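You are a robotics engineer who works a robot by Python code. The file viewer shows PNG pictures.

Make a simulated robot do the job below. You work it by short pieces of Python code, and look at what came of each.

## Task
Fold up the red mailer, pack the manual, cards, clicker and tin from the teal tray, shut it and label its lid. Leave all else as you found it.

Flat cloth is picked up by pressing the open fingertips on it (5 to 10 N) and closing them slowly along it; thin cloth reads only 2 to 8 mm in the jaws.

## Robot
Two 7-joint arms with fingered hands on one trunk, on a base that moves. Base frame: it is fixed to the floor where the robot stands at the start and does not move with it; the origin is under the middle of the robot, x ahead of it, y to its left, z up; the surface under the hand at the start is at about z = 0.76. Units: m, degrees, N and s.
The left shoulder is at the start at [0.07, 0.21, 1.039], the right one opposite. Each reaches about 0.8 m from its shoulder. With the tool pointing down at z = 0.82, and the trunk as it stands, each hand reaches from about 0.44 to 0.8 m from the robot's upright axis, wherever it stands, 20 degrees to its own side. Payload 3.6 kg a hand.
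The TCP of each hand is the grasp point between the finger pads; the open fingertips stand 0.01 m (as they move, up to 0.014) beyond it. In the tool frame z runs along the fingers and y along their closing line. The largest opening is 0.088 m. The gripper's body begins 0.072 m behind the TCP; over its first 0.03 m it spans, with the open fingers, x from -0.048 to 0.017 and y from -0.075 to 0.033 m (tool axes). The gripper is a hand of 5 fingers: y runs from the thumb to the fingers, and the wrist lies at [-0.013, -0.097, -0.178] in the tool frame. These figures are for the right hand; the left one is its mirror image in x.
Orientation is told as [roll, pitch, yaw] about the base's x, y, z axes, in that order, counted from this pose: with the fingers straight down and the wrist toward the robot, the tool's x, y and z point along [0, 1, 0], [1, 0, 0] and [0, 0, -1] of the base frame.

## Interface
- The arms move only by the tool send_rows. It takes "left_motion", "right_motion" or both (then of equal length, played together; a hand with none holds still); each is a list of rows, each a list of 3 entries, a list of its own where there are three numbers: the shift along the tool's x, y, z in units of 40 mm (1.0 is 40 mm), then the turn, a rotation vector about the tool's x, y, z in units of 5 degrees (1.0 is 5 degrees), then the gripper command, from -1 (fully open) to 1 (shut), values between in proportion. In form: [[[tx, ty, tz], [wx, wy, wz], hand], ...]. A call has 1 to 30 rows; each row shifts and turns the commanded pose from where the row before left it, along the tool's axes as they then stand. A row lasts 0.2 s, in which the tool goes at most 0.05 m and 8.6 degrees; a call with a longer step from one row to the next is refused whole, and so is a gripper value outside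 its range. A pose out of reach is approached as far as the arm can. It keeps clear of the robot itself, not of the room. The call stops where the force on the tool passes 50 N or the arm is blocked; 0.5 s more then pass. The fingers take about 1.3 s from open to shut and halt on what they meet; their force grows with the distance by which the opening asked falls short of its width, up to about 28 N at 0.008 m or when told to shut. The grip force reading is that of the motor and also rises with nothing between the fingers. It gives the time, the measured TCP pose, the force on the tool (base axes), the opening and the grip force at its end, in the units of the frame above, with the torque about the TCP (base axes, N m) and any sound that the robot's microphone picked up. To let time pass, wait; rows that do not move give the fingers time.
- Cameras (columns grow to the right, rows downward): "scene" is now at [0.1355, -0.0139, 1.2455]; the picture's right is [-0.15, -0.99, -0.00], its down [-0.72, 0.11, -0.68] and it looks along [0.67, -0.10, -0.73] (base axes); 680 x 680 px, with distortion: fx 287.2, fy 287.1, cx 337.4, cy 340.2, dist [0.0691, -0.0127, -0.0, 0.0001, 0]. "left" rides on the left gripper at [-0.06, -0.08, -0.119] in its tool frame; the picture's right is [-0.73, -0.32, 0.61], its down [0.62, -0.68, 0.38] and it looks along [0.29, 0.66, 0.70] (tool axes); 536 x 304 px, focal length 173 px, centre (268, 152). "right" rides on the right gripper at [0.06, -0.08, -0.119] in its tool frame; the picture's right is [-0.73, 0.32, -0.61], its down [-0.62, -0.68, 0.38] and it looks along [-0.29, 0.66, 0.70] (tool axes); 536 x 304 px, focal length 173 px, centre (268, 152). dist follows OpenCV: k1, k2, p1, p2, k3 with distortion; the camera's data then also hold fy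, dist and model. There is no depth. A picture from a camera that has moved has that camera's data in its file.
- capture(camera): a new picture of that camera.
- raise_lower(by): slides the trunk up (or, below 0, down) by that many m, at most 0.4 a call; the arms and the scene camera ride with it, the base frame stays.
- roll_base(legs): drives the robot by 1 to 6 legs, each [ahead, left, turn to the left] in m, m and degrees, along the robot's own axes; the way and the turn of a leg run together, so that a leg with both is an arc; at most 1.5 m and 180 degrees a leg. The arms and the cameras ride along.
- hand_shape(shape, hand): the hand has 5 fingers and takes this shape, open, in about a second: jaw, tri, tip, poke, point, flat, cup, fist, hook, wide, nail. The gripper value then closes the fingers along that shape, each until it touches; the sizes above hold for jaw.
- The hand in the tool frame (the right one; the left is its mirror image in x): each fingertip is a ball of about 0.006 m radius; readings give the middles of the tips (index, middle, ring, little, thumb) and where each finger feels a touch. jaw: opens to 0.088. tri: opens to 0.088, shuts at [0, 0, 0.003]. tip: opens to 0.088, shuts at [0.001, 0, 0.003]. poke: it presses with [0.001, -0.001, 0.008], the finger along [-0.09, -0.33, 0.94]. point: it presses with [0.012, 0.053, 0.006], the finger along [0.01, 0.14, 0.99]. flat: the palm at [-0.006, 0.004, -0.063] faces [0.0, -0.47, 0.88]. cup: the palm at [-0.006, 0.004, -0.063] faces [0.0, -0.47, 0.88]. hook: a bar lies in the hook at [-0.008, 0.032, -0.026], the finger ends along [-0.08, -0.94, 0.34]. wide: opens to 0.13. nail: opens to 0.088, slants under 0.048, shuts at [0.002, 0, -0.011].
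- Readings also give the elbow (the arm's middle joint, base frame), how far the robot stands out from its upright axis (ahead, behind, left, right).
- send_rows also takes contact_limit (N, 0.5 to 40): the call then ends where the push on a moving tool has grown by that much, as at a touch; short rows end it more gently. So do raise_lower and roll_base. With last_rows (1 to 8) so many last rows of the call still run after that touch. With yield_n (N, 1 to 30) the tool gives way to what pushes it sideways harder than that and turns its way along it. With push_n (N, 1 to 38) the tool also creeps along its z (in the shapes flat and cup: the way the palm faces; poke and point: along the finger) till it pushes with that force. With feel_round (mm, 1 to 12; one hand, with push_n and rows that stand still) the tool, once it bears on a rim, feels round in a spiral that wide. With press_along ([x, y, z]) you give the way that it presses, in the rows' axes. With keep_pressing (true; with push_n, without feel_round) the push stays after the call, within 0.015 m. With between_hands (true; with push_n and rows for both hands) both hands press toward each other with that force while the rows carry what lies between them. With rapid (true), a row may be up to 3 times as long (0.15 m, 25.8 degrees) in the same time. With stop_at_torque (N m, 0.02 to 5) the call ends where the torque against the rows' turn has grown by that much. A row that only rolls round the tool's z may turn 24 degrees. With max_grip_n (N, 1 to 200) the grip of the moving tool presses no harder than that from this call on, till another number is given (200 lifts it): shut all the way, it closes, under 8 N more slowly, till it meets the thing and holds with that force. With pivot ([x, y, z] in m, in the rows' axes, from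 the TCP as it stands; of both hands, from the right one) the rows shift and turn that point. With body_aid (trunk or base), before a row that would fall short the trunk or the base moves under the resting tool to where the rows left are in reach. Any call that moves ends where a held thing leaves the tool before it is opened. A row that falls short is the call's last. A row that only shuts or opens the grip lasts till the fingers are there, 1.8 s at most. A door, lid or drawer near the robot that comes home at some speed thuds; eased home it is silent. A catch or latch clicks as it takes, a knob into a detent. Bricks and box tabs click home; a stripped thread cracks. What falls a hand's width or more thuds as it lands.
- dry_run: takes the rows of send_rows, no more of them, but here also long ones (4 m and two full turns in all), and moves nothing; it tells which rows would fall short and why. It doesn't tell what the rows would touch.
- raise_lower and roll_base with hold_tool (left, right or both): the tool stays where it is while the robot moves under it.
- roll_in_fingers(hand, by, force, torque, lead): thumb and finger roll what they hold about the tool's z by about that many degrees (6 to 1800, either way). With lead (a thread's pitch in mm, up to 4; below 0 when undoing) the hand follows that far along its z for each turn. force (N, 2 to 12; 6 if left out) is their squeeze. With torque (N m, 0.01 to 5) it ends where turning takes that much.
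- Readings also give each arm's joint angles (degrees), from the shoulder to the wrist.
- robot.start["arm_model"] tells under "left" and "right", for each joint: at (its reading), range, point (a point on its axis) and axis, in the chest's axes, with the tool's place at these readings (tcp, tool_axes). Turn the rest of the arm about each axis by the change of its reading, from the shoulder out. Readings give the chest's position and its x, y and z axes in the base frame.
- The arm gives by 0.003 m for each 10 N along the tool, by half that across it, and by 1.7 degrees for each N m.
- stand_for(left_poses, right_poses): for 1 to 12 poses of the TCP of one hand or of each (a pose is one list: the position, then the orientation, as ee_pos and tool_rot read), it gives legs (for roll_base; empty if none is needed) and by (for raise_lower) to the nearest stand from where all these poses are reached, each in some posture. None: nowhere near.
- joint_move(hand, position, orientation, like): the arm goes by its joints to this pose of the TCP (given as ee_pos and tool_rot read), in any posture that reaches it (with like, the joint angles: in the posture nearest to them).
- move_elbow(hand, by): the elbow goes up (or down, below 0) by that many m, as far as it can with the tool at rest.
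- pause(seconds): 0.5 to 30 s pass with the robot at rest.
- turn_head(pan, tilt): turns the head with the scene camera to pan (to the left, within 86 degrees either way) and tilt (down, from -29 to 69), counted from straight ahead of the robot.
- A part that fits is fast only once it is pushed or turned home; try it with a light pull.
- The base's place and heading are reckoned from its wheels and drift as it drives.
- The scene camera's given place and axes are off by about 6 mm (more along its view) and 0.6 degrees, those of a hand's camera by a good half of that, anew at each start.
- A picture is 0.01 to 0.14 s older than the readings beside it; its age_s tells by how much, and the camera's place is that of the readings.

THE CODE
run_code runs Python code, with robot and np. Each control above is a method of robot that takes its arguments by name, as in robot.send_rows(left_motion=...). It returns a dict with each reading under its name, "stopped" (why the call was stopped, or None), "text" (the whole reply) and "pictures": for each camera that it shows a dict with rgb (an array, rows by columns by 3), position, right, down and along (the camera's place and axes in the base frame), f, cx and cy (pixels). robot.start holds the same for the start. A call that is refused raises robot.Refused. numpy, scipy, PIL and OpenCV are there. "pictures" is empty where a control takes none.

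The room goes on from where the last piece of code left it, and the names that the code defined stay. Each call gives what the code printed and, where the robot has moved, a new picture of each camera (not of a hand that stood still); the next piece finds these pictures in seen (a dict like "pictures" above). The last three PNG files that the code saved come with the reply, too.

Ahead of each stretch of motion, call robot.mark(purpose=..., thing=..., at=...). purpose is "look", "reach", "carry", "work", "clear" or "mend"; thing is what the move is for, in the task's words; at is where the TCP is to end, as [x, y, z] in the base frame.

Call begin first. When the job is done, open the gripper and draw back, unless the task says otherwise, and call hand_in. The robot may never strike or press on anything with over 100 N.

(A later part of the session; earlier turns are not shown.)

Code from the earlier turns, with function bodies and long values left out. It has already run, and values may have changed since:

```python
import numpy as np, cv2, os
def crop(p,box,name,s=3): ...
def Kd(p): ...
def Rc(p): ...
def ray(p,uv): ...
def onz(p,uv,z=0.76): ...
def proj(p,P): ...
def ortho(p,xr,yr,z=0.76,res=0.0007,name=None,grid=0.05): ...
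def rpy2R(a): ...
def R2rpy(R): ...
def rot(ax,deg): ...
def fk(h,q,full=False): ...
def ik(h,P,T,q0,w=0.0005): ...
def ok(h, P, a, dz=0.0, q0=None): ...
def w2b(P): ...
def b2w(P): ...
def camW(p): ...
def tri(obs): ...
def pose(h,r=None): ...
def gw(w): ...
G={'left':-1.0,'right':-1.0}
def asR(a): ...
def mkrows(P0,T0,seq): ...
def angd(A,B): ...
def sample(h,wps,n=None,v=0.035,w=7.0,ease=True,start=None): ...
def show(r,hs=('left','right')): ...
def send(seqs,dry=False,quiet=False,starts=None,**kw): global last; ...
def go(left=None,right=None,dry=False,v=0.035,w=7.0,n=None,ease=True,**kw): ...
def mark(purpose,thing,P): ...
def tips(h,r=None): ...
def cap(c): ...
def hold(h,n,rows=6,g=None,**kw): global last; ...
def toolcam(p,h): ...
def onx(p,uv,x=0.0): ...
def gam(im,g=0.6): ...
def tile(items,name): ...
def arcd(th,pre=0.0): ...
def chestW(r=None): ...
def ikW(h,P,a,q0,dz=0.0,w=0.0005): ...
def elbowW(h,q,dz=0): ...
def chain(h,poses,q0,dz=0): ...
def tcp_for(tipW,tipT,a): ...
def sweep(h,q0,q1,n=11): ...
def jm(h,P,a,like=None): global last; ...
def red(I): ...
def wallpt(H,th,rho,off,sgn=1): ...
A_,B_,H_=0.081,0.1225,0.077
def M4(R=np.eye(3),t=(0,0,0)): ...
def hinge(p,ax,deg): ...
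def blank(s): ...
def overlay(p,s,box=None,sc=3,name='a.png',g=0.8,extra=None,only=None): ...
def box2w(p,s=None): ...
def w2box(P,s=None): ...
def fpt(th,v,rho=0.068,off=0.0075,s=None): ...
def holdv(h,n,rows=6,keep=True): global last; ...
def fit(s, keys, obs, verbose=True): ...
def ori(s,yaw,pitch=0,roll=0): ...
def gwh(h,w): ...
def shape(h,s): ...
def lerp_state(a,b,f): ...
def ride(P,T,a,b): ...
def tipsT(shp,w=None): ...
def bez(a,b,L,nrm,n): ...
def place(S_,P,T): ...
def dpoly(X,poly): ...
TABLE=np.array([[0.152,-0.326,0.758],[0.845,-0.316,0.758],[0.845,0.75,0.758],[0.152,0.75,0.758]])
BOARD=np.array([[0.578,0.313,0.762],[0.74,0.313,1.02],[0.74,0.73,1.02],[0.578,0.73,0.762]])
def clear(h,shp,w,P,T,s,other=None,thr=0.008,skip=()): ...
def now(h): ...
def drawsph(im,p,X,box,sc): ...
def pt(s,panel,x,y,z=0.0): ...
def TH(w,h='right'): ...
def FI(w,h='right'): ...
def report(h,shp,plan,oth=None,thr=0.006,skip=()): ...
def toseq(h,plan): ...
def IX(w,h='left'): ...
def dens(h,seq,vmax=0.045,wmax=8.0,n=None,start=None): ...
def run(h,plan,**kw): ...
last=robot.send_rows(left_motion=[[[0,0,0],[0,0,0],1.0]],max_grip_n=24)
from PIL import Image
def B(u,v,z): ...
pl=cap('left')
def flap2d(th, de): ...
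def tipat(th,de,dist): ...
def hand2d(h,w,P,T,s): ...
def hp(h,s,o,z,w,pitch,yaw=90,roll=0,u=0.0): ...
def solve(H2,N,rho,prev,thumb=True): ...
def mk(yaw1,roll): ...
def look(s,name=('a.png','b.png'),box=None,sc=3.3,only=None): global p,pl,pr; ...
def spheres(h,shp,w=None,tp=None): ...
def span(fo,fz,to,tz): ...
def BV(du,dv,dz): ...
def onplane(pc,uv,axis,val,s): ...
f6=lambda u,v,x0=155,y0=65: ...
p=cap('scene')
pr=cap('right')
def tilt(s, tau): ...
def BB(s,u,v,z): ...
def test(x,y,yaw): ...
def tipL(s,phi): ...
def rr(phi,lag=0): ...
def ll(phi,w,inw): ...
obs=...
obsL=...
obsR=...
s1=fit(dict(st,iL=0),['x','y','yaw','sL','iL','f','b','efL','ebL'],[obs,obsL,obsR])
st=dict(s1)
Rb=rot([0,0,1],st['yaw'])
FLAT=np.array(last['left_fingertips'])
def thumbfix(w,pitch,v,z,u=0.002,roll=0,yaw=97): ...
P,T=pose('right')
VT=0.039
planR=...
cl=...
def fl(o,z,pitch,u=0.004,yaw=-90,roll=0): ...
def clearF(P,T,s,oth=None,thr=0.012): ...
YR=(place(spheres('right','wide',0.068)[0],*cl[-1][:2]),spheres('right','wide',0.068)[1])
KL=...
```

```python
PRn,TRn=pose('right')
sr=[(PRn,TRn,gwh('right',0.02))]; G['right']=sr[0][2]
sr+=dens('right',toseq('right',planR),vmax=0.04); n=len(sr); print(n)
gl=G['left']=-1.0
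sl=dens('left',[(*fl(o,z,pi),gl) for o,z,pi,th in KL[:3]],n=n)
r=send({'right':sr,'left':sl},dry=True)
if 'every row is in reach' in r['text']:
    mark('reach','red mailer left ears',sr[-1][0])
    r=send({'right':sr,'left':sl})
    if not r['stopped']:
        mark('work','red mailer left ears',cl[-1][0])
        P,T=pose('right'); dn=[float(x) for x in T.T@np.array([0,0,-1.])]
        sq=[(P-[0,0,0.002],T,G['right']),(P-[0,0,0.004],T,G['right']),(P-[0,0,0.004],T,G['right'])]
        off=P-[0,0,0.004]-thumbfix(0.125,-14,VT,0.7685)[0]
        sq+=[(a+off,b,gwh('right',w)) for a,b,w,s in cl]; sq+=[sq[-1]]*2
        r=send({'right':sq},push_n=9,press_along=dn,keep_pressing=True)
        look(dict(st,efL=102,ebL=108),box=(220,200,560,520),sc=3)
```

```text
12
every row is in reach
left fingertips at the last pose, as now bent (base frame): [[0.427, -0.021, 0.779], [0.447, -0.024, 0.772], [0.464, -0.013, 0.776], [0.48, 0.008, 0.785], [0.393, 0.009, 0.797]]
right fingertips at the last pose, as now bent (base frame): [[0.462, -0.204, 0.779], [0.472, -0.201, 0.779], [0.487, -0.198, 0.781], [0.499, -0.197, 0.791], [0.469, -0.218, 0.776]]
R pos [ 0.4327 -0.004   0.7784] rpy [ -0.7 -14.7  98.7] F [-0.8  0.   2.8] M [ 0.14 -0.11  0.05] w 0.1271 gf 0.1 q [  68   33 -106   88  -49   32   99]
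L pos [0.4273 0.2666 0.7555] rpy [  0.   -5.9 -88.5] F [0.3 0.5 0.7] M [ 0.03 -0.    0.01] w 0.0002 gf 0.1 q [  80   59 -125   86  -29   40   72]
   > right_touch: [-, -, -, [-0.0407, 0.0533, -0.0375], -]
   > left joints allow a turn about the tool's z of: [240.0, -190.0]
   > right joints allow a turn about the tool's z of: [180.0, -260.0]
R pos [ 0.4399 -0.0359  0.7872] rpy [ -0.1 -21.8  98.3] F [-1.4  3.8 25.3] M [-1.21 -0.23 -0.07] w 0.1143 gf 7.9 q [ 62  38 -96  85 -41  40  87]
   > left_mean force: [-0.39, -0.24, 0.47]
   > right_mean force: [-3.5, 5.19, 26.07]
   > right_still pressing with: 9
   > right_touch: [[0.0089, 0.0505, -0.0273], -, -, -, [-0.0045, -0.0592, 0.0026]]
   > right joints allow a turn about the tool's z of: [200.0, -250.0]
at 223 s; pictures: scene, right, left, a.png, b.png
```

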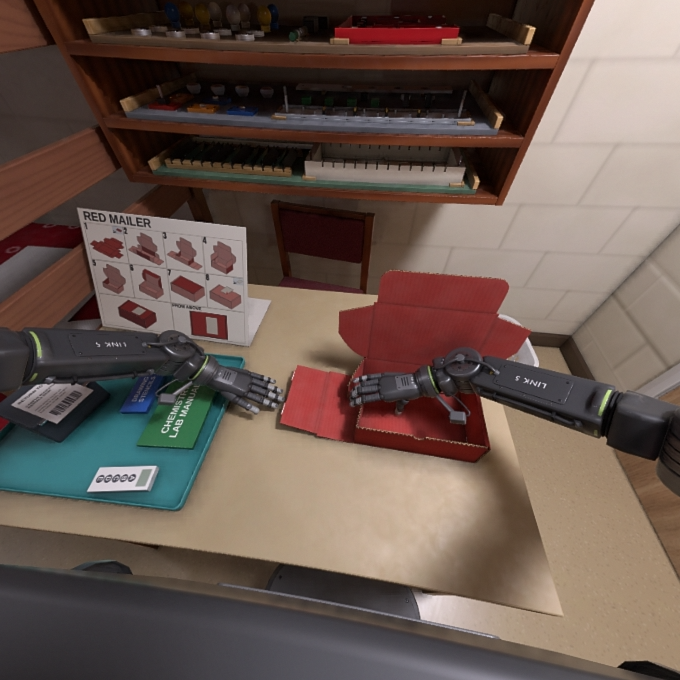

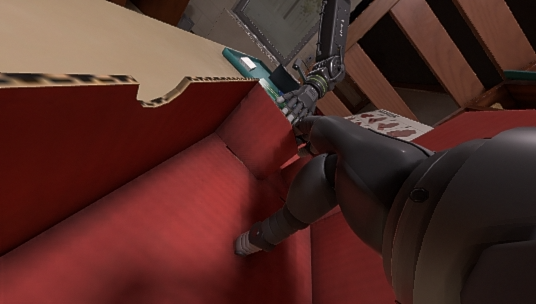

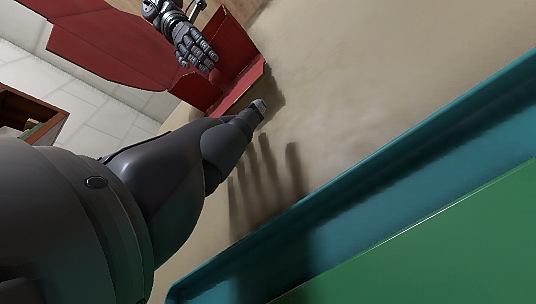

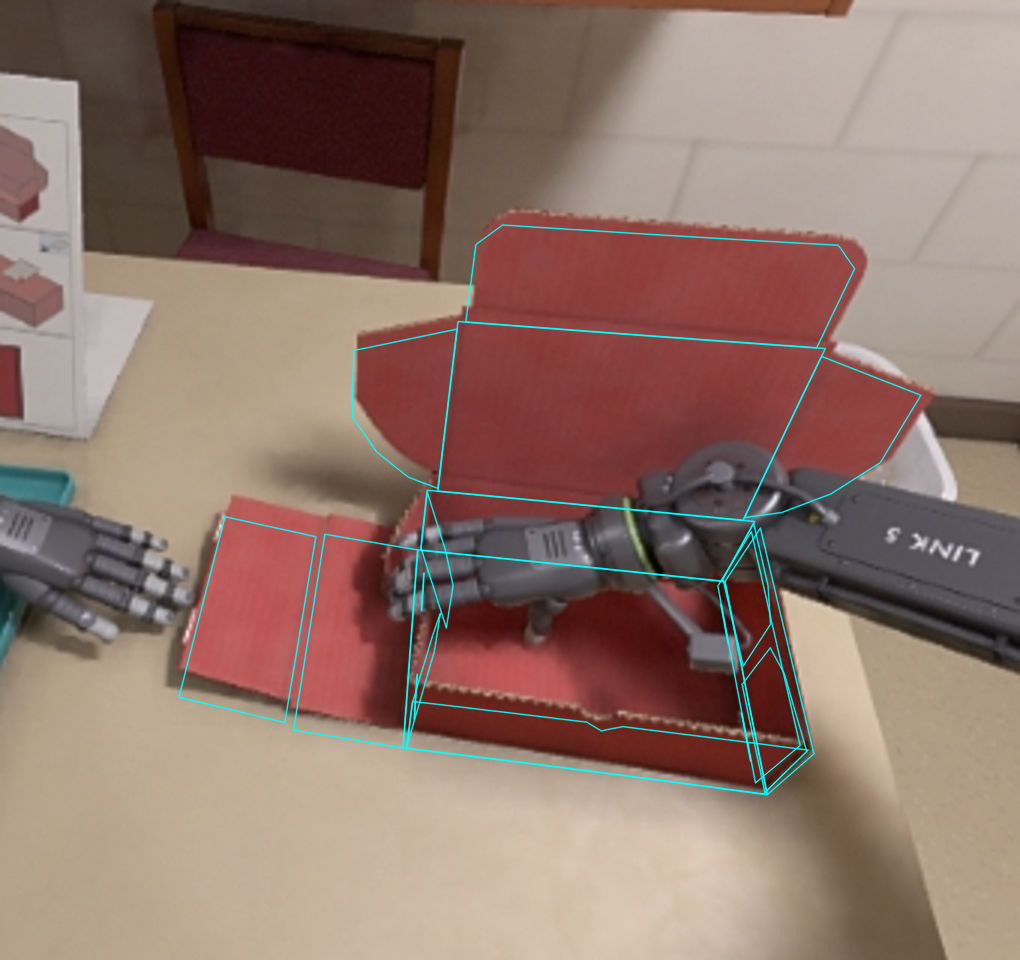

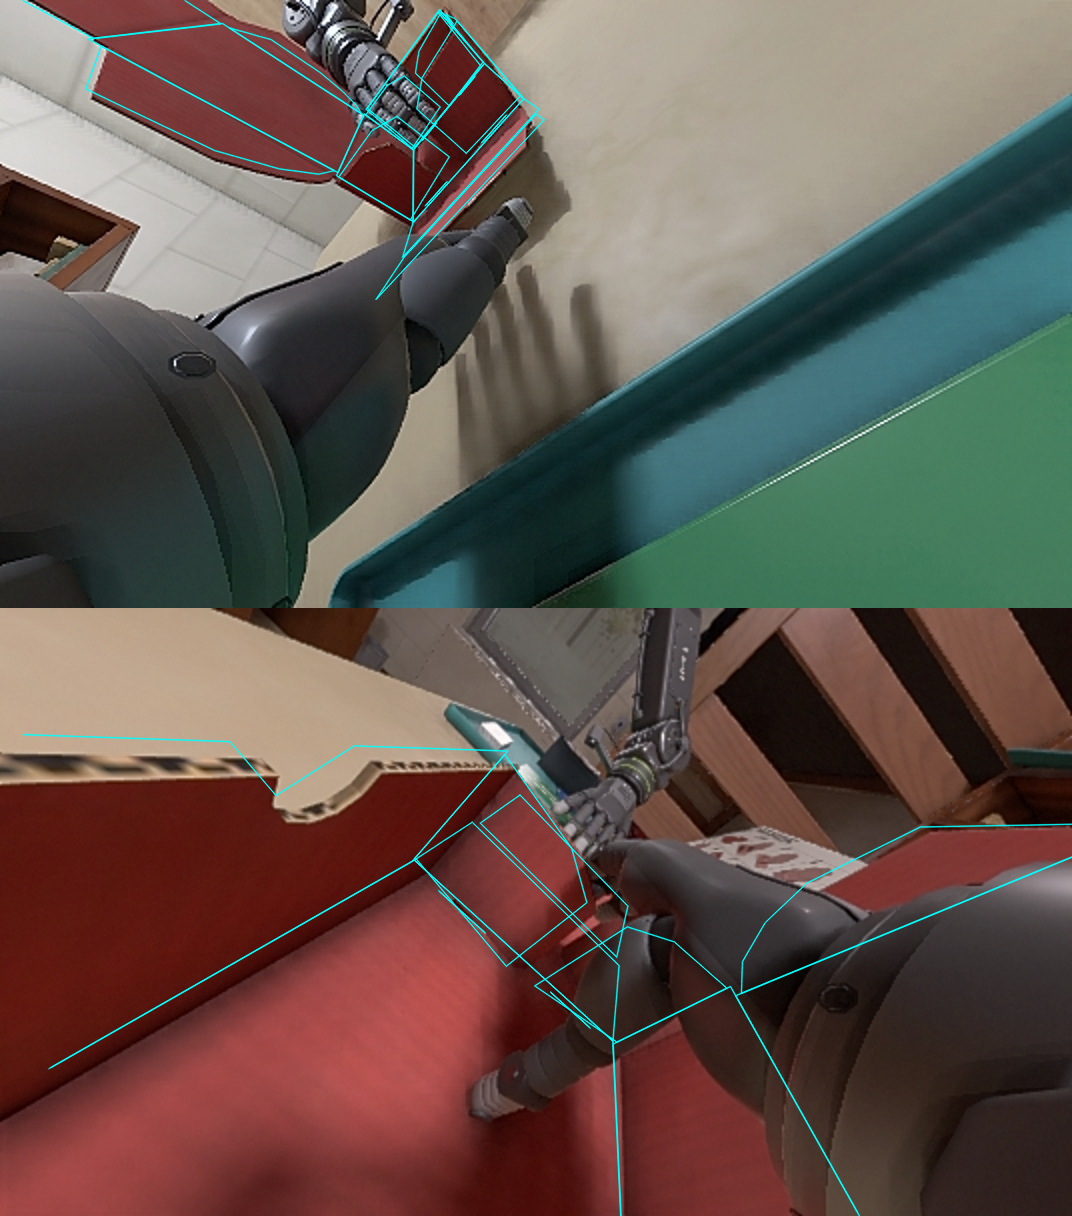

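```python
last=robot.pause(seconds=0.5); show(last,('right',))
P,T=pose('right'); print(last['right_fingertips']); print([np.round(w2box(P+T@np.array(t),st),3) for t in last['right_fingertips']])
pl=cap('left'); pr=cap('right'); p=cap('scene'); p['position']=p['position']+np.array([0.011,0,0])
Image.fromarray(gam(pl['rgb'],0.7)).crop((150,0,290,130)).resize((1120,1040),Image.LANCZOS).save('b.png')
Image.fromarray(gam(pr['rgb'],0.6)).crop((190,60,350,260)).resize((960,1200),Image.LANCZOS).save('c.png')
Image.fromarray(gam(p['rgb'],0.7)).crop((320,345,440,460)).resize((1200,1150),Image.LANCZOS).save('a.png')
```

```text
R pos [ 0.4398 -0.0368  0.7883] rpy [  0.  -22.   98.3] F [-2.   1.6 16.4] M [-0.75 -0.2  -0.05] w 0.1113 gf 5.4 q [ 62  39 -96  85 -41  41  87]
   > left_mean force: [-0.21, 0.12, 0.21]
   > right_mean force: [-2.03, 2.13, 22.33]
   > right_still pressing with: 9
   > right_touch: [[0.0088, 0.0485, -0.0261], -, -, -, [-0.0042, -0.0585, 0.0021]]
[[0.0043, 0.0602, -0.0049], [-0.0095, 0.0598, -0.0023], [-0.023, 0.0568, -0.0035], [-0.0374, 0.0654, -0.0316], [-0.0016, -0.0526, -0.0028]]
[array([-0.011,  0.13 ,  0.815]), array([0.002, 0.132, 0.813]), array([0.016, 0.13 , 0.813]), array([0.031, 0.13 , 0.842]), array([0.007, 0.027, 0.771])]
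at 223 s; pictures: scene, right, b.png, c.png, a.png
```

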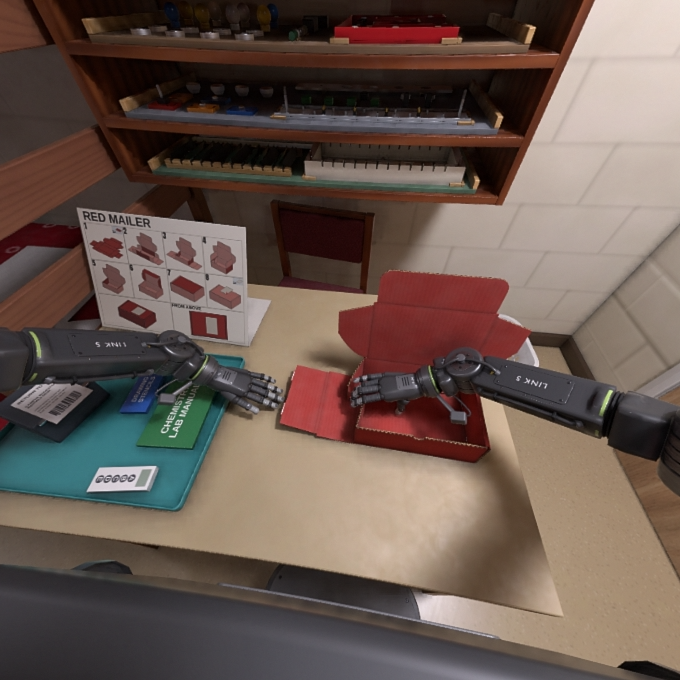

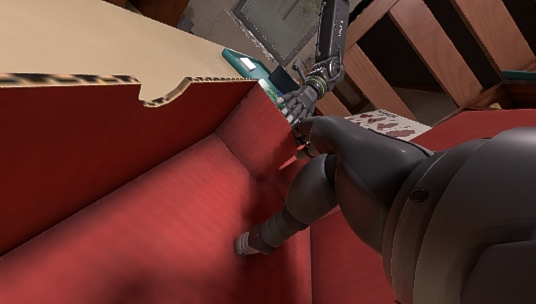

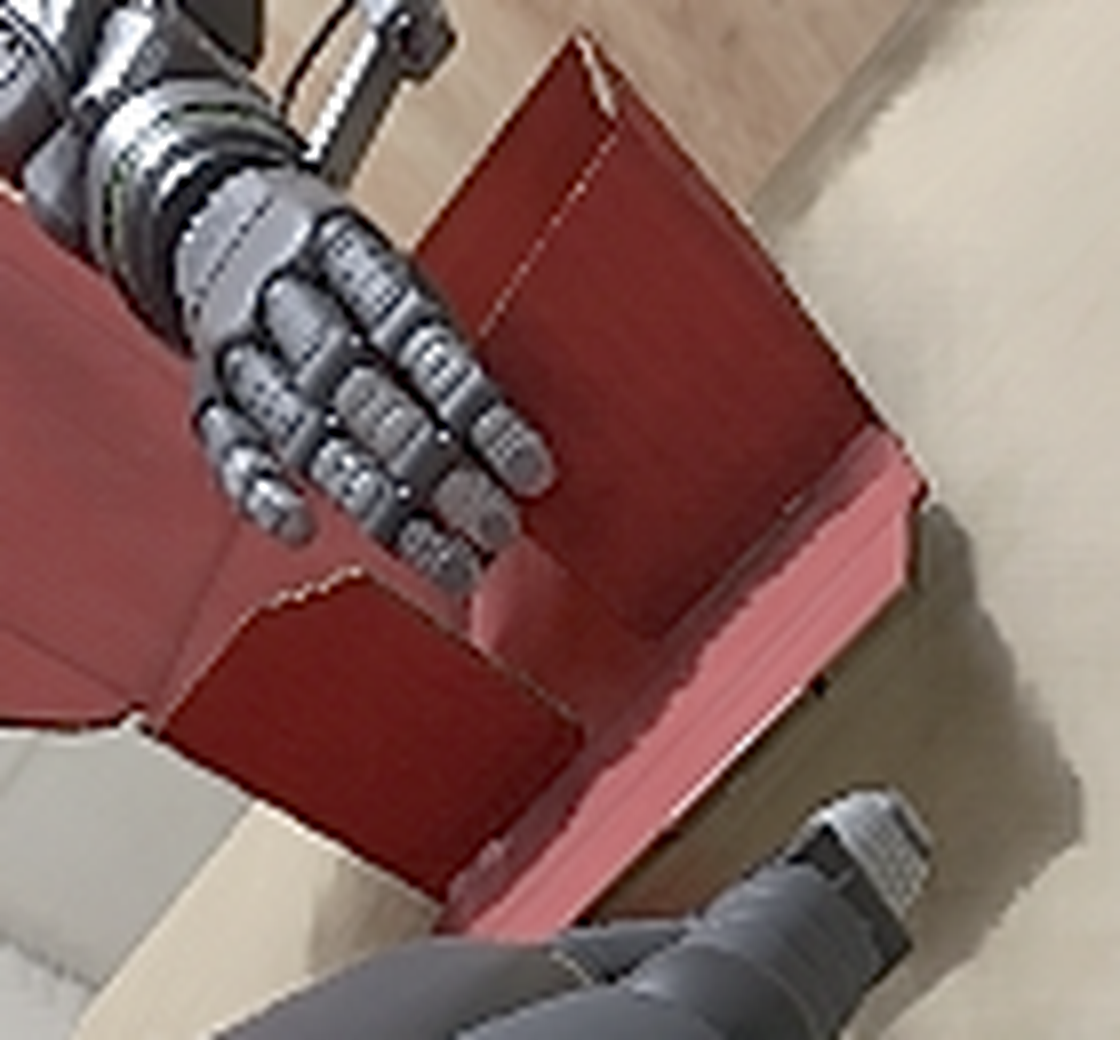

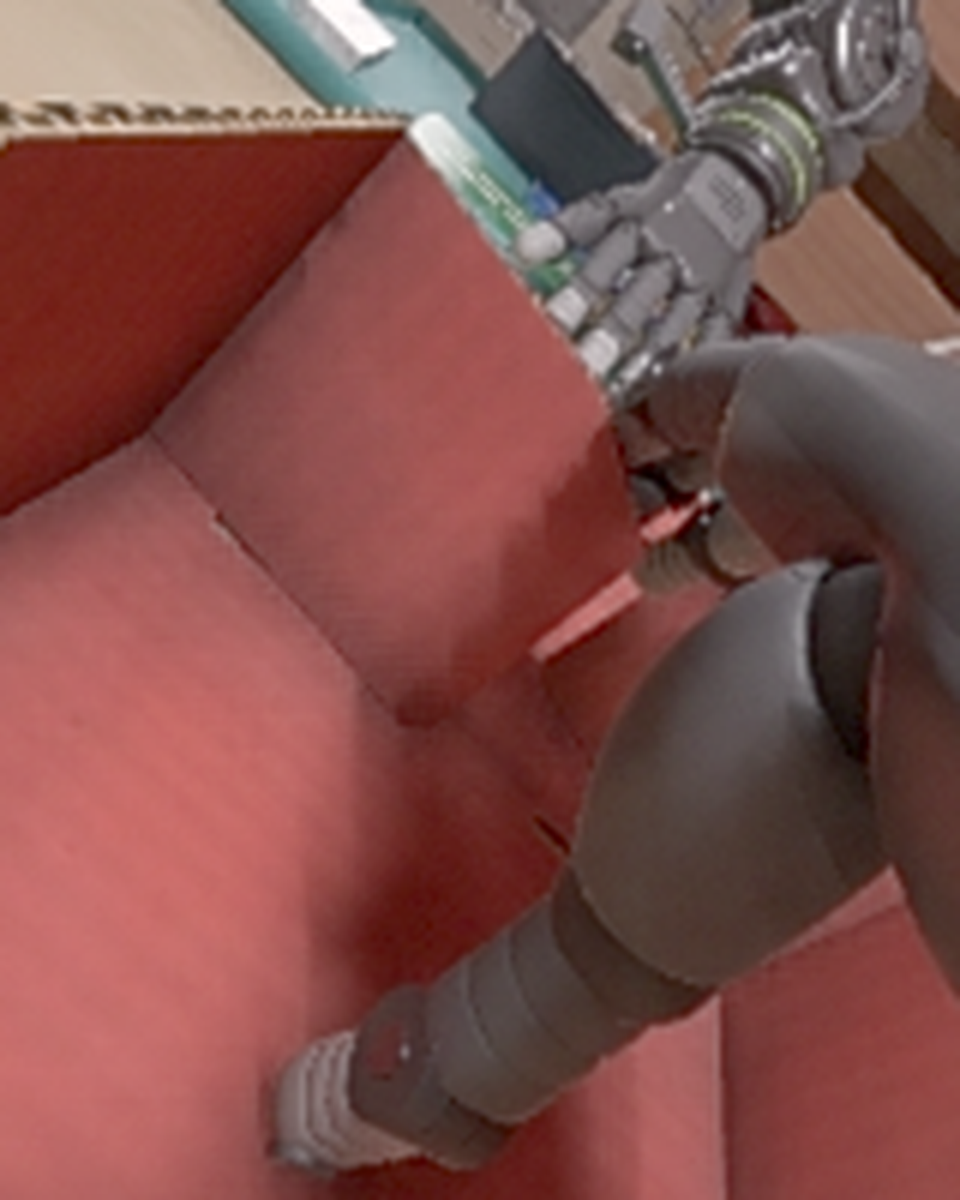

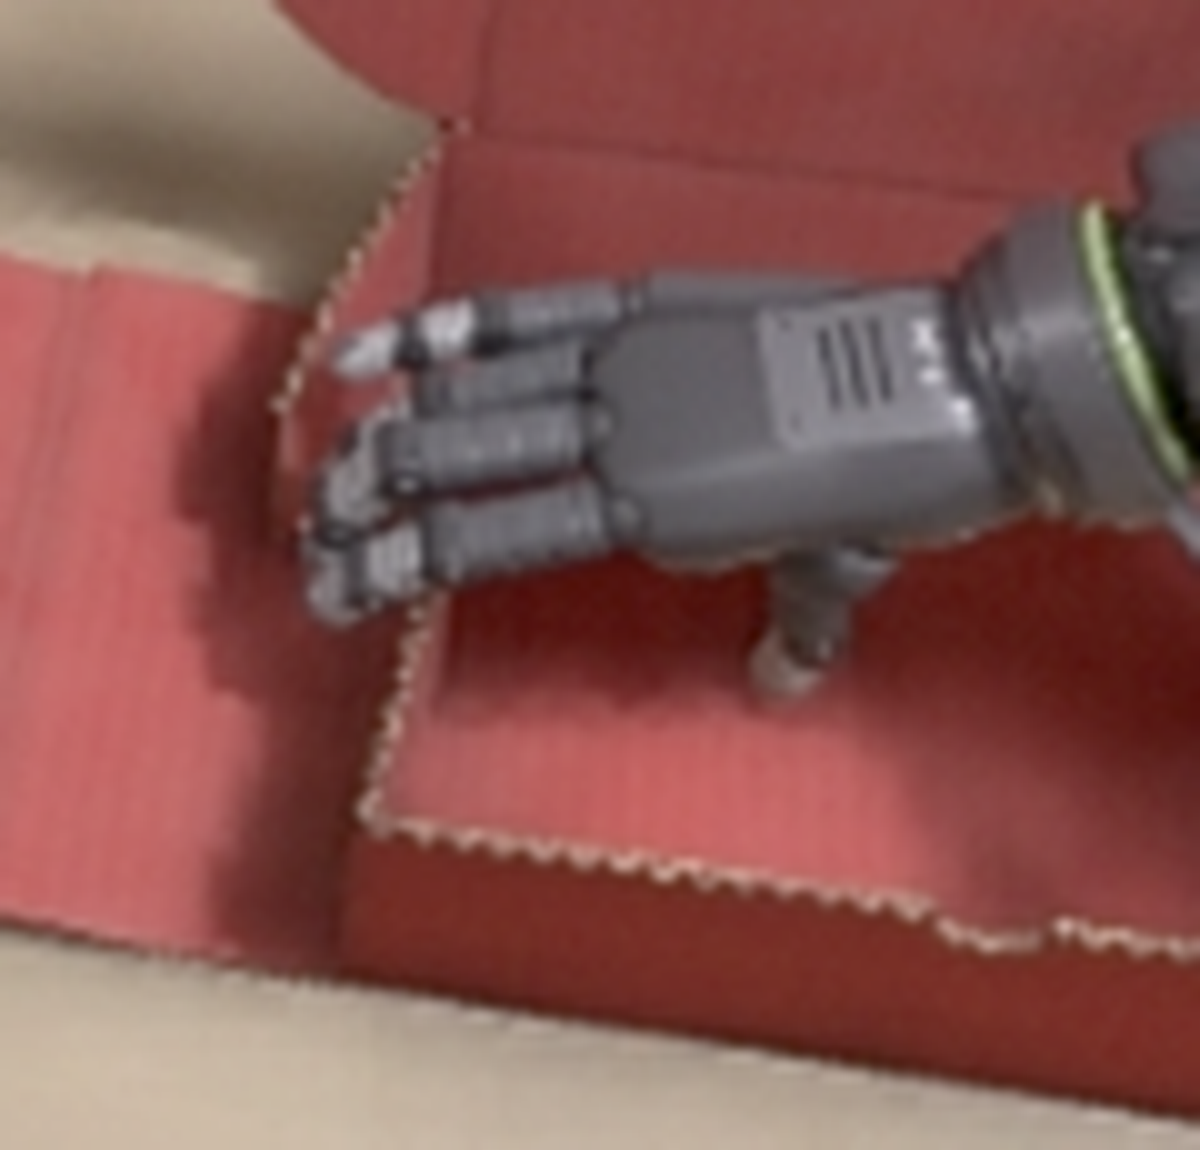

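```python
obs=(p,np.array((320,345,440,460)),10,[('f',1,370,815),('base',0,340,985),('b',1,445,135),('ebL',2,278,405)])
obsL=(pl,np.array((150,0,290,130)),8,[('f',5,582,35),('f',1,615,118),('base',0,878,418),('iL',1,905,585),('sL',1,925,490),('b',1,155,735),('ebL',2,355,570),('ebL',1,585,725)])
obsR=(pr,np.array((190,60,350,260)),6,[('base',0,150,435),('f',1,410,125),('base',3,725,990),('efL',1,410,728)])
obs2=(p,np.array((220,200,560,520)),3,[('base',1,768,785),('sR',1,812,742)])
s1=fit(dict(st,efL=92),['x','y','yaw','sL','iL','f','b','efL','ebL'],[obs,obsL,obsR,obs2])
s2=fit(dict(s1),['x','y','yaw','efL'],[obsR])
P,T=pose('right')
for s in (s1,s2): print([np.round(w2box(P+T@np.array(t),s),3) for t in last['right_fingertips']],np.round(w2box(P+T@np.array(last['right_touch'][0]),s),4), np.round([w2box(blank(s)[k][1][2],s) for k in('efL','ebL')],3))
```

```text
{'x': 0.4487, 'y': -0.1156, 'yaw': -0.1534, 'b': 85.3205, 'f': 90.7221, 'efR': 90, 'ebR': 90, 'ebL': 69.0828, 'efL': 98.7937, 'lid': -4, 'sR': 90, 'iR': 180, 'sL': 6.4216, 'iL': 8.5477} res [ 0.5  3.1  0.4  1.2 -0.   1.6  1.2  2.6 -3.7  2.7 -3.   0.3 -2.   2.2
  0.1 -0.1 -1.8  1.5 -3.8 -0.5 -1.5  0.2 -1.   1.7 -1.9 -0.7  0.7 -2.4
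 -0.5 -2.4  1.4  1.1 -0.8  1.9  0.1  2.6]
{'x': 0.4448, 'y': -0.1163, 'yaw': -2.1907, 'b': 85.3205, 'f': 90.7221, 'efR': 90, 'ebR': 90, 'ebL': 69.0828, 'efL': 98.5114, 'lid': -4, 'sR': 90, 'iR': 180, 'sL': 6.4216, 'iL': 8.5477} res [-0.7 -0.9  1.5 -2.  -0.2  0.   1.4  1.2]
[array([-0.021,  0.132,  0.815]), array([-0.008,  0.134,  0.813]), array([0.006, 0.133, 0.813]), array([0.021, 0.133, 0.842]), array([-0.   ,  0.03 ,  0.771])] [-0.023   0.1123  0.8307] [[-0.005  0.108  0.821]
 [ 0.015  0.147  0.827]]
[array([-0.022,  0.132,  0.815]), array([-0.009,  0.135,  0.813]), array([0.005, 0.134, 0.813]), array([0.02 , 0.134, 0.842]), array([0.003, 0.031, 0.771])] [-0.0231  0.1122  0.8307] [[-0.005  0.109  0.821]
 [ 0.015  0.147  0.827]]
at 223 s; pictures: none, as the robot has not moved
```

```python
st=dict(s1); st.update(x=0.4465,y=-0.116,yaw=-1.0); Rb=rot([0,0,1],st['yaw']); uax=Rb@np.array([1.,0,0])
sl=dens('left',[(*fl(o,z,pi),-1.0) for o,z,pi in ((0.180,0.035,-4),(0.160,0.052,-2),(0.130,0.038,0),(0.122,0.016,0))],vmax=0.03)
def hookR(vf,dz,w=0.068,pitch=-24,u=0.0):
    T=ori(st,94,pitch,0); P=tcp_for(B(u,vf,0.80),FI(w),T); th=P+T@TH(w); return P+[0,0,0.7685+dz-th[2]],T
P,T=pose('right')
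planR=[(P+BV(0,0.002,0.012),T,0.118,st),(P+BV(0.004,0.022,0.034),ori(st,96,-22,0),0.10,dict(st,efL=82)),(*hookR(0.168,0.05,0.08),0.08,dict(st,efL=82)),(*hookR(0.176,0.03),0.068,dict(st,efL=82)),(*hookR(0.176,0.006),0.068,dict(st,efL=82)),
       (*hookR(0.155,0.005),0.068,dict(st,efL=82,ebL=70)),(*hookR(0.133,0.005),0.068,dict(st,efL=90,ebL=90)),(*hookR(0.114,0.004),0.068,dict(st,efL=104,ebL=104))]
YL=(place(spheres('left',None,tp=FLAT)[0],*sl[-1][:2]),spheres('left',None,tp=FLAT)[1])
report('right','wide',planR,YL,thr=0.012)
for P_,T_,w,s in planR[4::3]: print([np.round(w2box(P_+T_@t,st),3) for t in tipsT('wide',w)])
sr=dens('right',toseq('right',planR),vmax=0.022)
r=send({'right':sr},dry=True); r=send({'left':sl},dry=True)
```

```text
[-0.008  0.081  0.8  ] [  0. -22.  98.] 0.118 ['ebL:f2_8 6']
[-0.004  0.101  0.822] [  0. -22.  95.] 0.1 []
[-0.006  0.125  0.838] [  0. -24.  93.] 0.08 []
[-0.006  0.138  0.816] [  0. -24.  93.] 0.068 []
[-0.006  0.138  0.792] [  0. -24.  93.] 0.068 ['base:th_10 6', 'ebL:palm 12', 'table:th_10 9']
[-0.006  0.117  0.791] [  0. -24.  93.] 0.068 ['base:th_10 5', 'ebL:f3_7 1', 'table:th_10 8']
[-0.006  0.095  0.791] [  0. -24.  93.] 0.068 ['base:th_10 5', 'efL:f0_6 4', 'ebL:f3_6 0', 'table:th_10 8']
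[-0.006  0.076  0.79 ] [  0. -24.  93.] 0.068 ['base:th_10 4', 'efL:f0_6 1', 'ebL:f3_6 -4', 'table:th_10 7']
[array([-0.014,  0.175,  0.807]), array([0.   , 0.176, 0.807]), array([0.014, 0.176, 0.809]), array([0.027, 0.172, 0.821]), array([-0.004,  0.102,  0.774])]
[array([-0.014,  0.113,  0.805]), array([0.   , 0.114, 0.805]), array([0.014, 0.114, 0.807]), array([0.027, 0.11 , 0.819]), array([-0.004,  0.04 ,  0.772])]
every row is in reach
right fingertips at the last pose, as now bent (base frame): [[0.465, -0.197, 0.818], [0.478, -0.193, 0.816], [0.492, -0.194, 0.814], [0.508, -0.196, 0.844], [0.488, -0.295, 0.766]]
every row is in reach
left fingertips at the last pose, as now bent (base frame): [[0.451, -0.076, 0.782], [0.471, -0.082, 0.778], [0.488, -0.075, 0.784], [0.505, -0.054, 0.796], [0.423, -0.048, 0.804]]
at 223 s; pictures: scene
```

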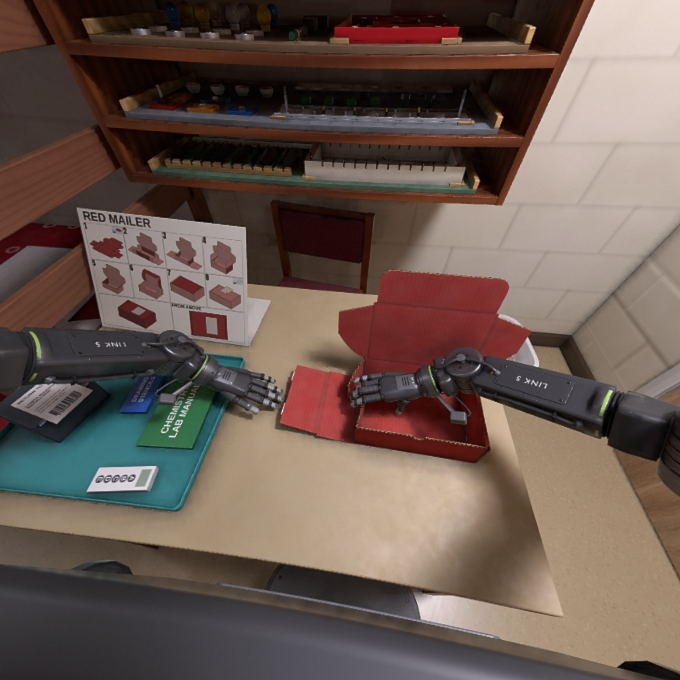

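```python
mark('mend','red mailer left side flap',sl[-1][0]-[0,0,0.008])
r=send({'left':sl},quiet=True)
holdv('left',8,rows=4)
mark('mend','red mailer left ears',planR[-1][0])
P,T=pose('right'); G['right']=gwh('right',0.118)
planR[0]=(P+BV(0,0.002,0.014),T,0.118,st)
r=send({'right':dens('right',toseq('right',planR[:4]),vmax=0.022)})
if not r['stopped']:
    r=send({'right':dens('right',toseq('right',planR[4:]),vmax=0.016)})
    P,T=pose('right'); print([np.round(w2box(P+T@np.array(t),st),3) for t in last['right_fingertips']])
    look(dict(st,sL=2,iL=0,efL=104,ebL=104),box=(220,200,560,520),sc=3)
    Image.fromarray(gam(pl['rgb'],0.7)).crop((120,0,290,150)).resize((1190,1050),Image.LANCZOS).save('c.png')
```

```text
STOPPED: stopped in row 2 (right hand): the held thing left the tool; the commanded pose is now the measured one
L pos [0.4443 0.2112 0.7647] rpy [  0.2   0.2 -91. ] F [ 0.3 -0.3  1.2] M [-0.02 -0.03 -0.02] w 0.0002 gf 0.0 q [  84   52 -126   91  -44   35   92]
   > left_mean force: [-0.11, 0.06, 1.13]
   > right_mean force: [1.31, -0.3, 1.01]
   > right_still pressing with: 9
   > right_touch: [[0.0116, 0.036, -0.0319], -, -, -, [0.0027, -0.0318, 0.0104]]
   > left joints allow a turn about the tool's z of: [260.0, -30.0]
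   > stopped in row 2 (right hand): the held thing left the tool; the commanded pose is now the measured one
R pos [0.4425 0.0205 0.8149] rpy [  0.3 -24.   92.9] F [-0.2  0.5 -0.4] M [ 0.02 -0.01 -0.01] w 0.0698 gf 0.1 q [ 66  35 -99  91 -43  29  98]
   > right joints allow a turn about the tool's z of: [180.0, -260.0]
R pos [ 0.4432 -0.0409  0.7898] rpy [ -0.3 -24.1  93.2] F [-0.2  1.1  1.2] M [-0.01 -0.04 -0.02] w 0.0701 gf 0.1 q [ 60  42 -94  89 -40  36  88]
   > right_touch: [[0.0096, 0.0356, -0.0258], -, -, [-0.0414, 0.0257, -0.0375], -]
   > right joints allow a turn about the tool's z of: [180.0, -250.0]
[array([-0.012,  0.112,  0.804]), array([0.002, 0.114, 0.802]), array([0.016, 0.114, 0.807]), array([0.029, 0.11 , 0.818]), array([-0.002,  0.041,  0.771])]
at 231 s; pictures: scene, right, left, a.png, b.png, c.png
```

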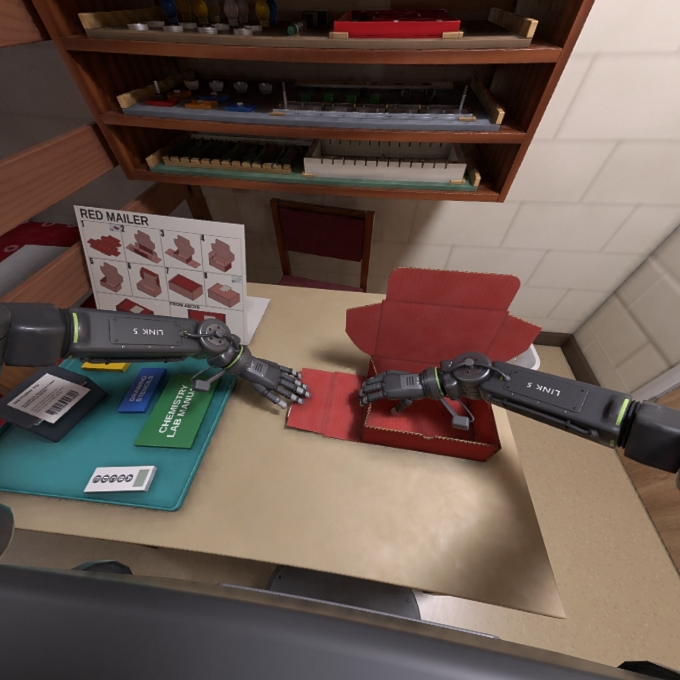

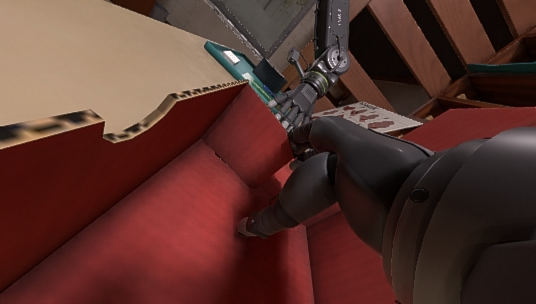

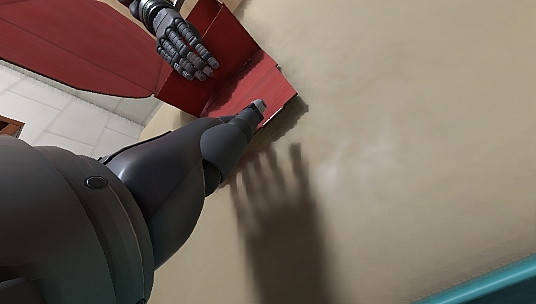

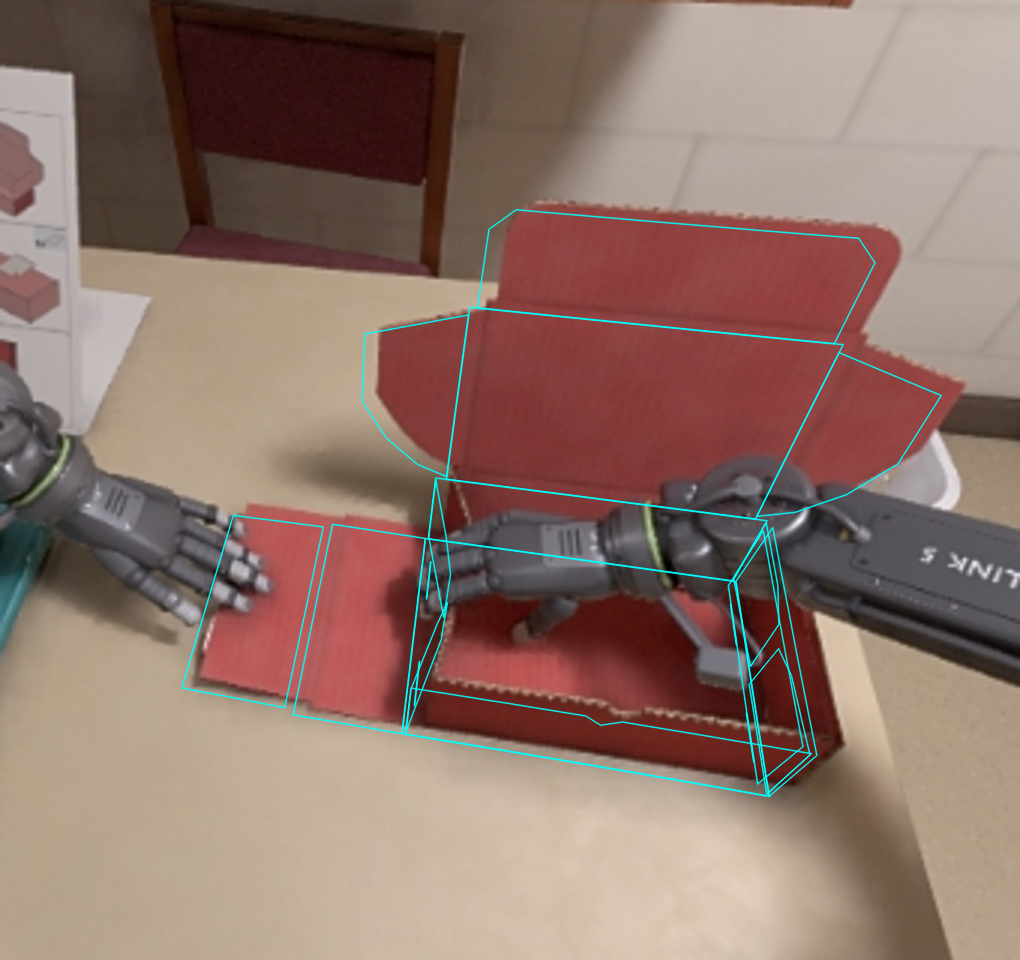

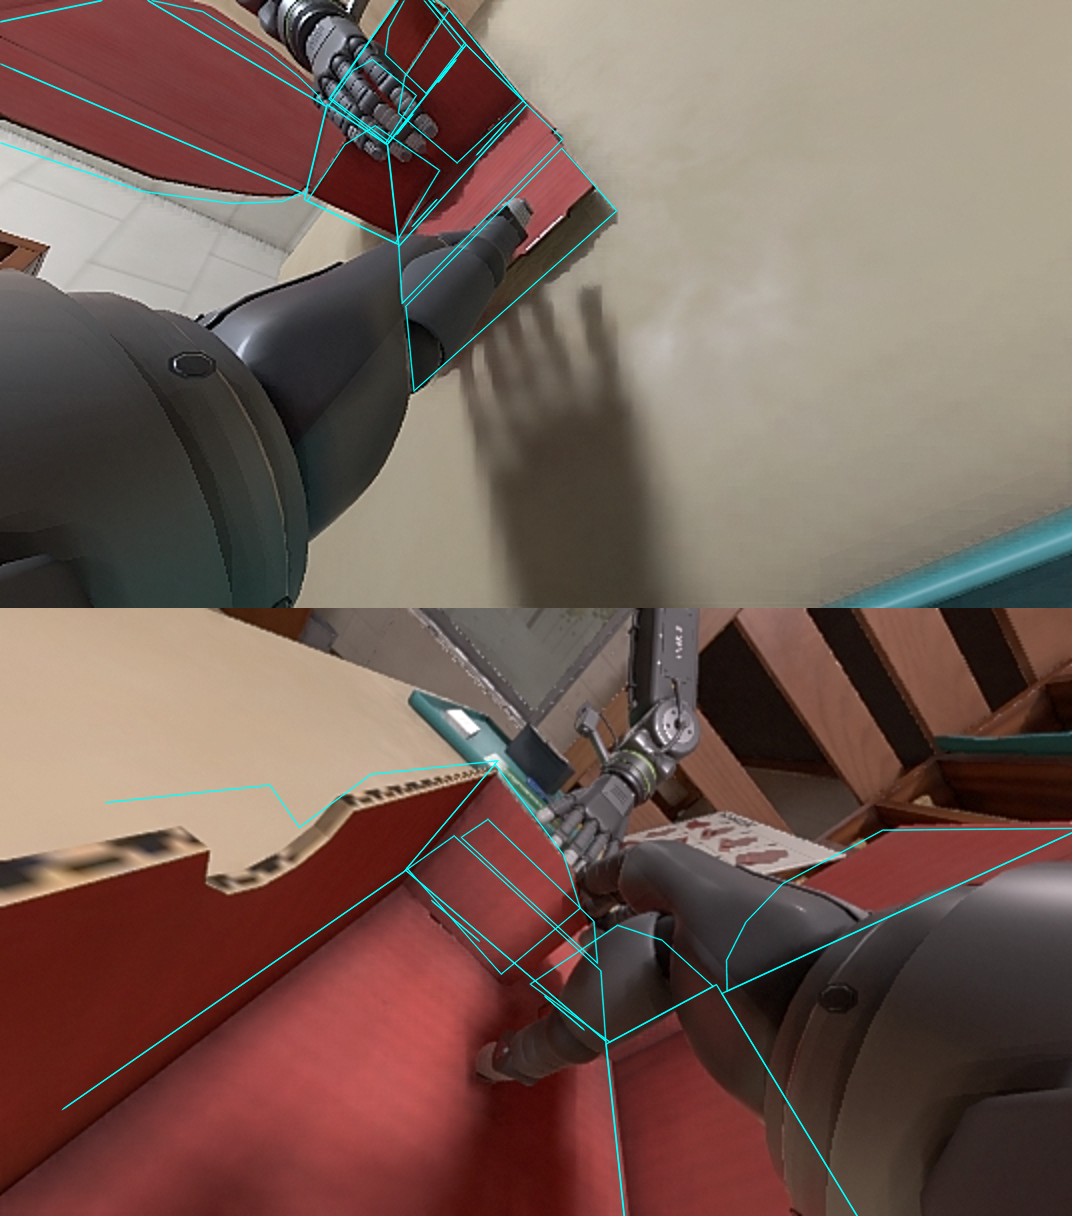

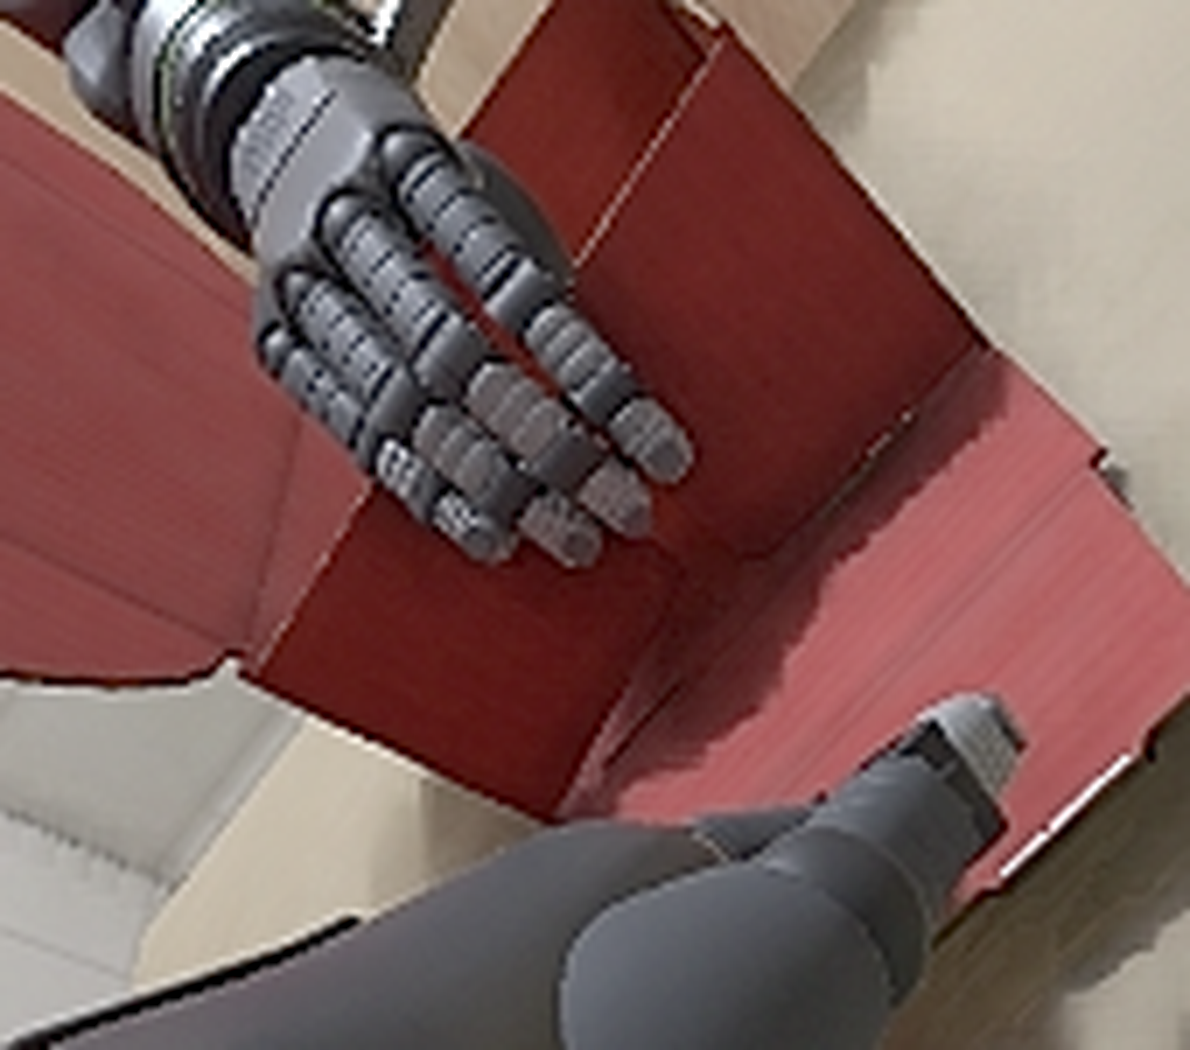

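```python
obs=(p,np.array((220,200,560,520)),3,[('iL',1,199,680),('iL',2,248,504),('base',0,423,725),('f',1,437,678),('b',1,455,468),('base',1,793,783),('sR',1,843,745)])
obsL=(pl,np.array((120,0,290,150)),7,[('f',1,720,30),('base',0,988,345),('sL',1,1105,455),('b',1,240,675),('base',3,560,820)])
obsL2=(pl,np.array((0,0,536,304)),2,[('iL',1,595,187)])
obsR=(pr,np.array((0,0,536,304)),2,[('base',0,400,270),('f',1,497,160),('base',3,612,439)])
s1=fit(st,['x','y','yaw','sL','iL'],[obs,obsL,obsL2,obsR]); st.update({k:s1[k] for k in('x','y','yaw','sL','iL')},efL=98,ebL=100); Rb=rot([0,0,1],st['yaw'])
P,T=pose('right'); print([np.round(w2box(P+T@np.array(t),st),3) for t in last['right_fingertips']], np.round(w2box(blank(st)['iL'][1][1],st),3))
P,T=pose('left'); print([np.round(w2box(P+T@np.array(t),st),3) for t in last['left_fingertips']])
```

```text
{'x': 0.4511, 'y': -0.128, 'yaw': 0.0337, 'b': 85.3205, 'f': 90.7221, 'efR': 90, 'ebR': 90, 'ebL': 69.0828, 'efL': 98.7937, 'lid': -4, 'sR': 90, 'iR': 180, 'sL': 2.1901, 'iL': 5.6403} res [-0.2  2.  -1.   2.4 -0.7  2.5 -1.7  2.9 -1.9  2.8 -1.6  1.9 -1.7  0.7
 -2.7 -0.3 -1.7  1.5 -1.5  1.1 -2.5  1.1 -2.   3.4 -0.2 -1.1 -1.   1.7
 -0.7 -1.1 -1.3  4.3]
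[array([-0.015,  0.124,  0.804]), array([-0.001,  0.126,  0.802]), array([0.013, 0.126, 0.807]), array([0.026, 0.122, 0.818]), array([-0.006,  0.053,  0.771])] [-0.075  0.283  0.775]
[array([-0.016,  0.26 ,  0.782]), array([0.001, 0.248, 0.781]), array([0.02 , 0.258, 0.782]), array([0.039, 0.275, 0.796]), array([-0.041,  0.292,  0.803])]
at 231 s; pictures: none, as the robot has not moved
```

```python
mark('work','red mailer left ears',pose('right')[0]-[0,0,0.003])
holdv('right',10,rows=4)
K1=[(0.150,0.030,-4,0),(0.178,0.026,-10,3),(0.184,0.011,-16,7),(0.176,0.0055,-17,7),(0.165,0.0052,-17,7),(0.155,0.0052,-17,7),(0.145,0.007,-17,7)]
K2=[(0.125,0.015,-17,6),(0.098,0.028,-17,4),(0.068,0.043,-17,2),(0.047,0.052,-18,0),(0.030,0.060,-18,0),(0.021,0.063,-18,0)]
s1_=dens('left',[(*fl(o,z,pi,roll=ro),-1.0) for o,z,pi,ro in K1],vmax=0.02)
s2_=dens('left',[(*fl(o,z,pi,roll=ro),-1.0) for o,z,pi,ro in K2],vmax=0.016,start=s1_[-1][:2])
for a,b,g in s1_[2:]: print(clearF(a,b,st,None,0.02), np.round((a+b@np.array([-0.063,-0.086,-0.127])),3))
r=send({'left':s1_+s2_},dry=True)
if 'every row is in reach' in r['text']:
    mark('reach','red mailer left side flap',s1_[-1][0])
    r=send({'left':s1_}); show(r,('right',))
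    look(dict(st,sL=4,iL=6),box=(220,200,560,520),sc=3)
```

```text
R pos [ 0.4424 -0.0391  0.7879] rpy [ -0.3 -23.9  93.2] F [-0.3  2.4  5.4] M [-0.11 -0.05  0.02] w 0.0638 gf 0.0 q [ 60  41 -94  88 -40  36  88]
   > left_mean force: [-0.14, 0.05, 0.17]
   > right_mean force: [-0.07, 0.58, 4.38]
   > right_still pressing with: 10
   > right_touch: [-, -, -, [-0.0406, 0.0241, -0.0425], [0.0044, -0.0382, 0.0102]]
   > right joints allow a turn about the tool's z of: [190.0, -250.0]
['iL:f1_8 14', 'table:f1_8 17'] [0.373 0.363 0.855]
['iL:f1_8 16', 'table:f1_8 6'] [0.368 0.369 0.827]
['iL:f1_8 10', 'table:f1_8 1'] [0.368 0.362 0.82 ]
['iL:f1_8 3', 'table:f1_8 1'] [0.368 0.351 0.819]
['iL:f1_7 -4', 'table:f1_8 1'] [0.368 0.342 0.82 ]
['iL:f1_7 -7', 'table:f1_8 3'] [0.368 0.332 0.821]
every row is in reach
left fingertips at the last pose, as now bent (base frame): [[0.465, -0.186, 0.829], [0.486, -0.195, 0.833], [0.502, -0.183, 0.831], [0.518, -0.16, 0.838], [0.437, -0.153, 0.841]]
L pos [0.4455 0.2133 0.7333] rpy [  6.7 -16.8 -89.8] F [ 1.   0.2 -0.2] M [ 0.04 -0.03 -0.01] w 0.0002 gf 0.1 q [  62   56 -106   81  -23   40   59]
   > right_still pressing with: 10
   > right_touch: [[0.0096, 0.0342, -0.0315], -, -, [-0.0402, 0.0223, -0.0434], [0.004, -0.0435, 0.0066]]
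   > left joints allow a turn about the tool's z of: [230.0, -140.0]
R pos [ 0.4427 -0.0393  0.7877] rpy [ -0.4 -23.8  93.2] F [0.2 2.4 8.9] M [-0.2  -0.   -0.01] w 0.0835 gf 0.1 q [ 60  41 -94  88 -40  36  88]
   > right_still pressing with: 10
   > right_touch: [[0.0096, 0.0342, -0.0315], -, -, [-0.0402, 0.0223, -0.0434], [0.004, -0.0435, 0.0066]]
   > left joints allow a turn about the tool's z of: [230.0, -140.0]
at 235 s; pictures: scene, right, left, a.png, b.png
```

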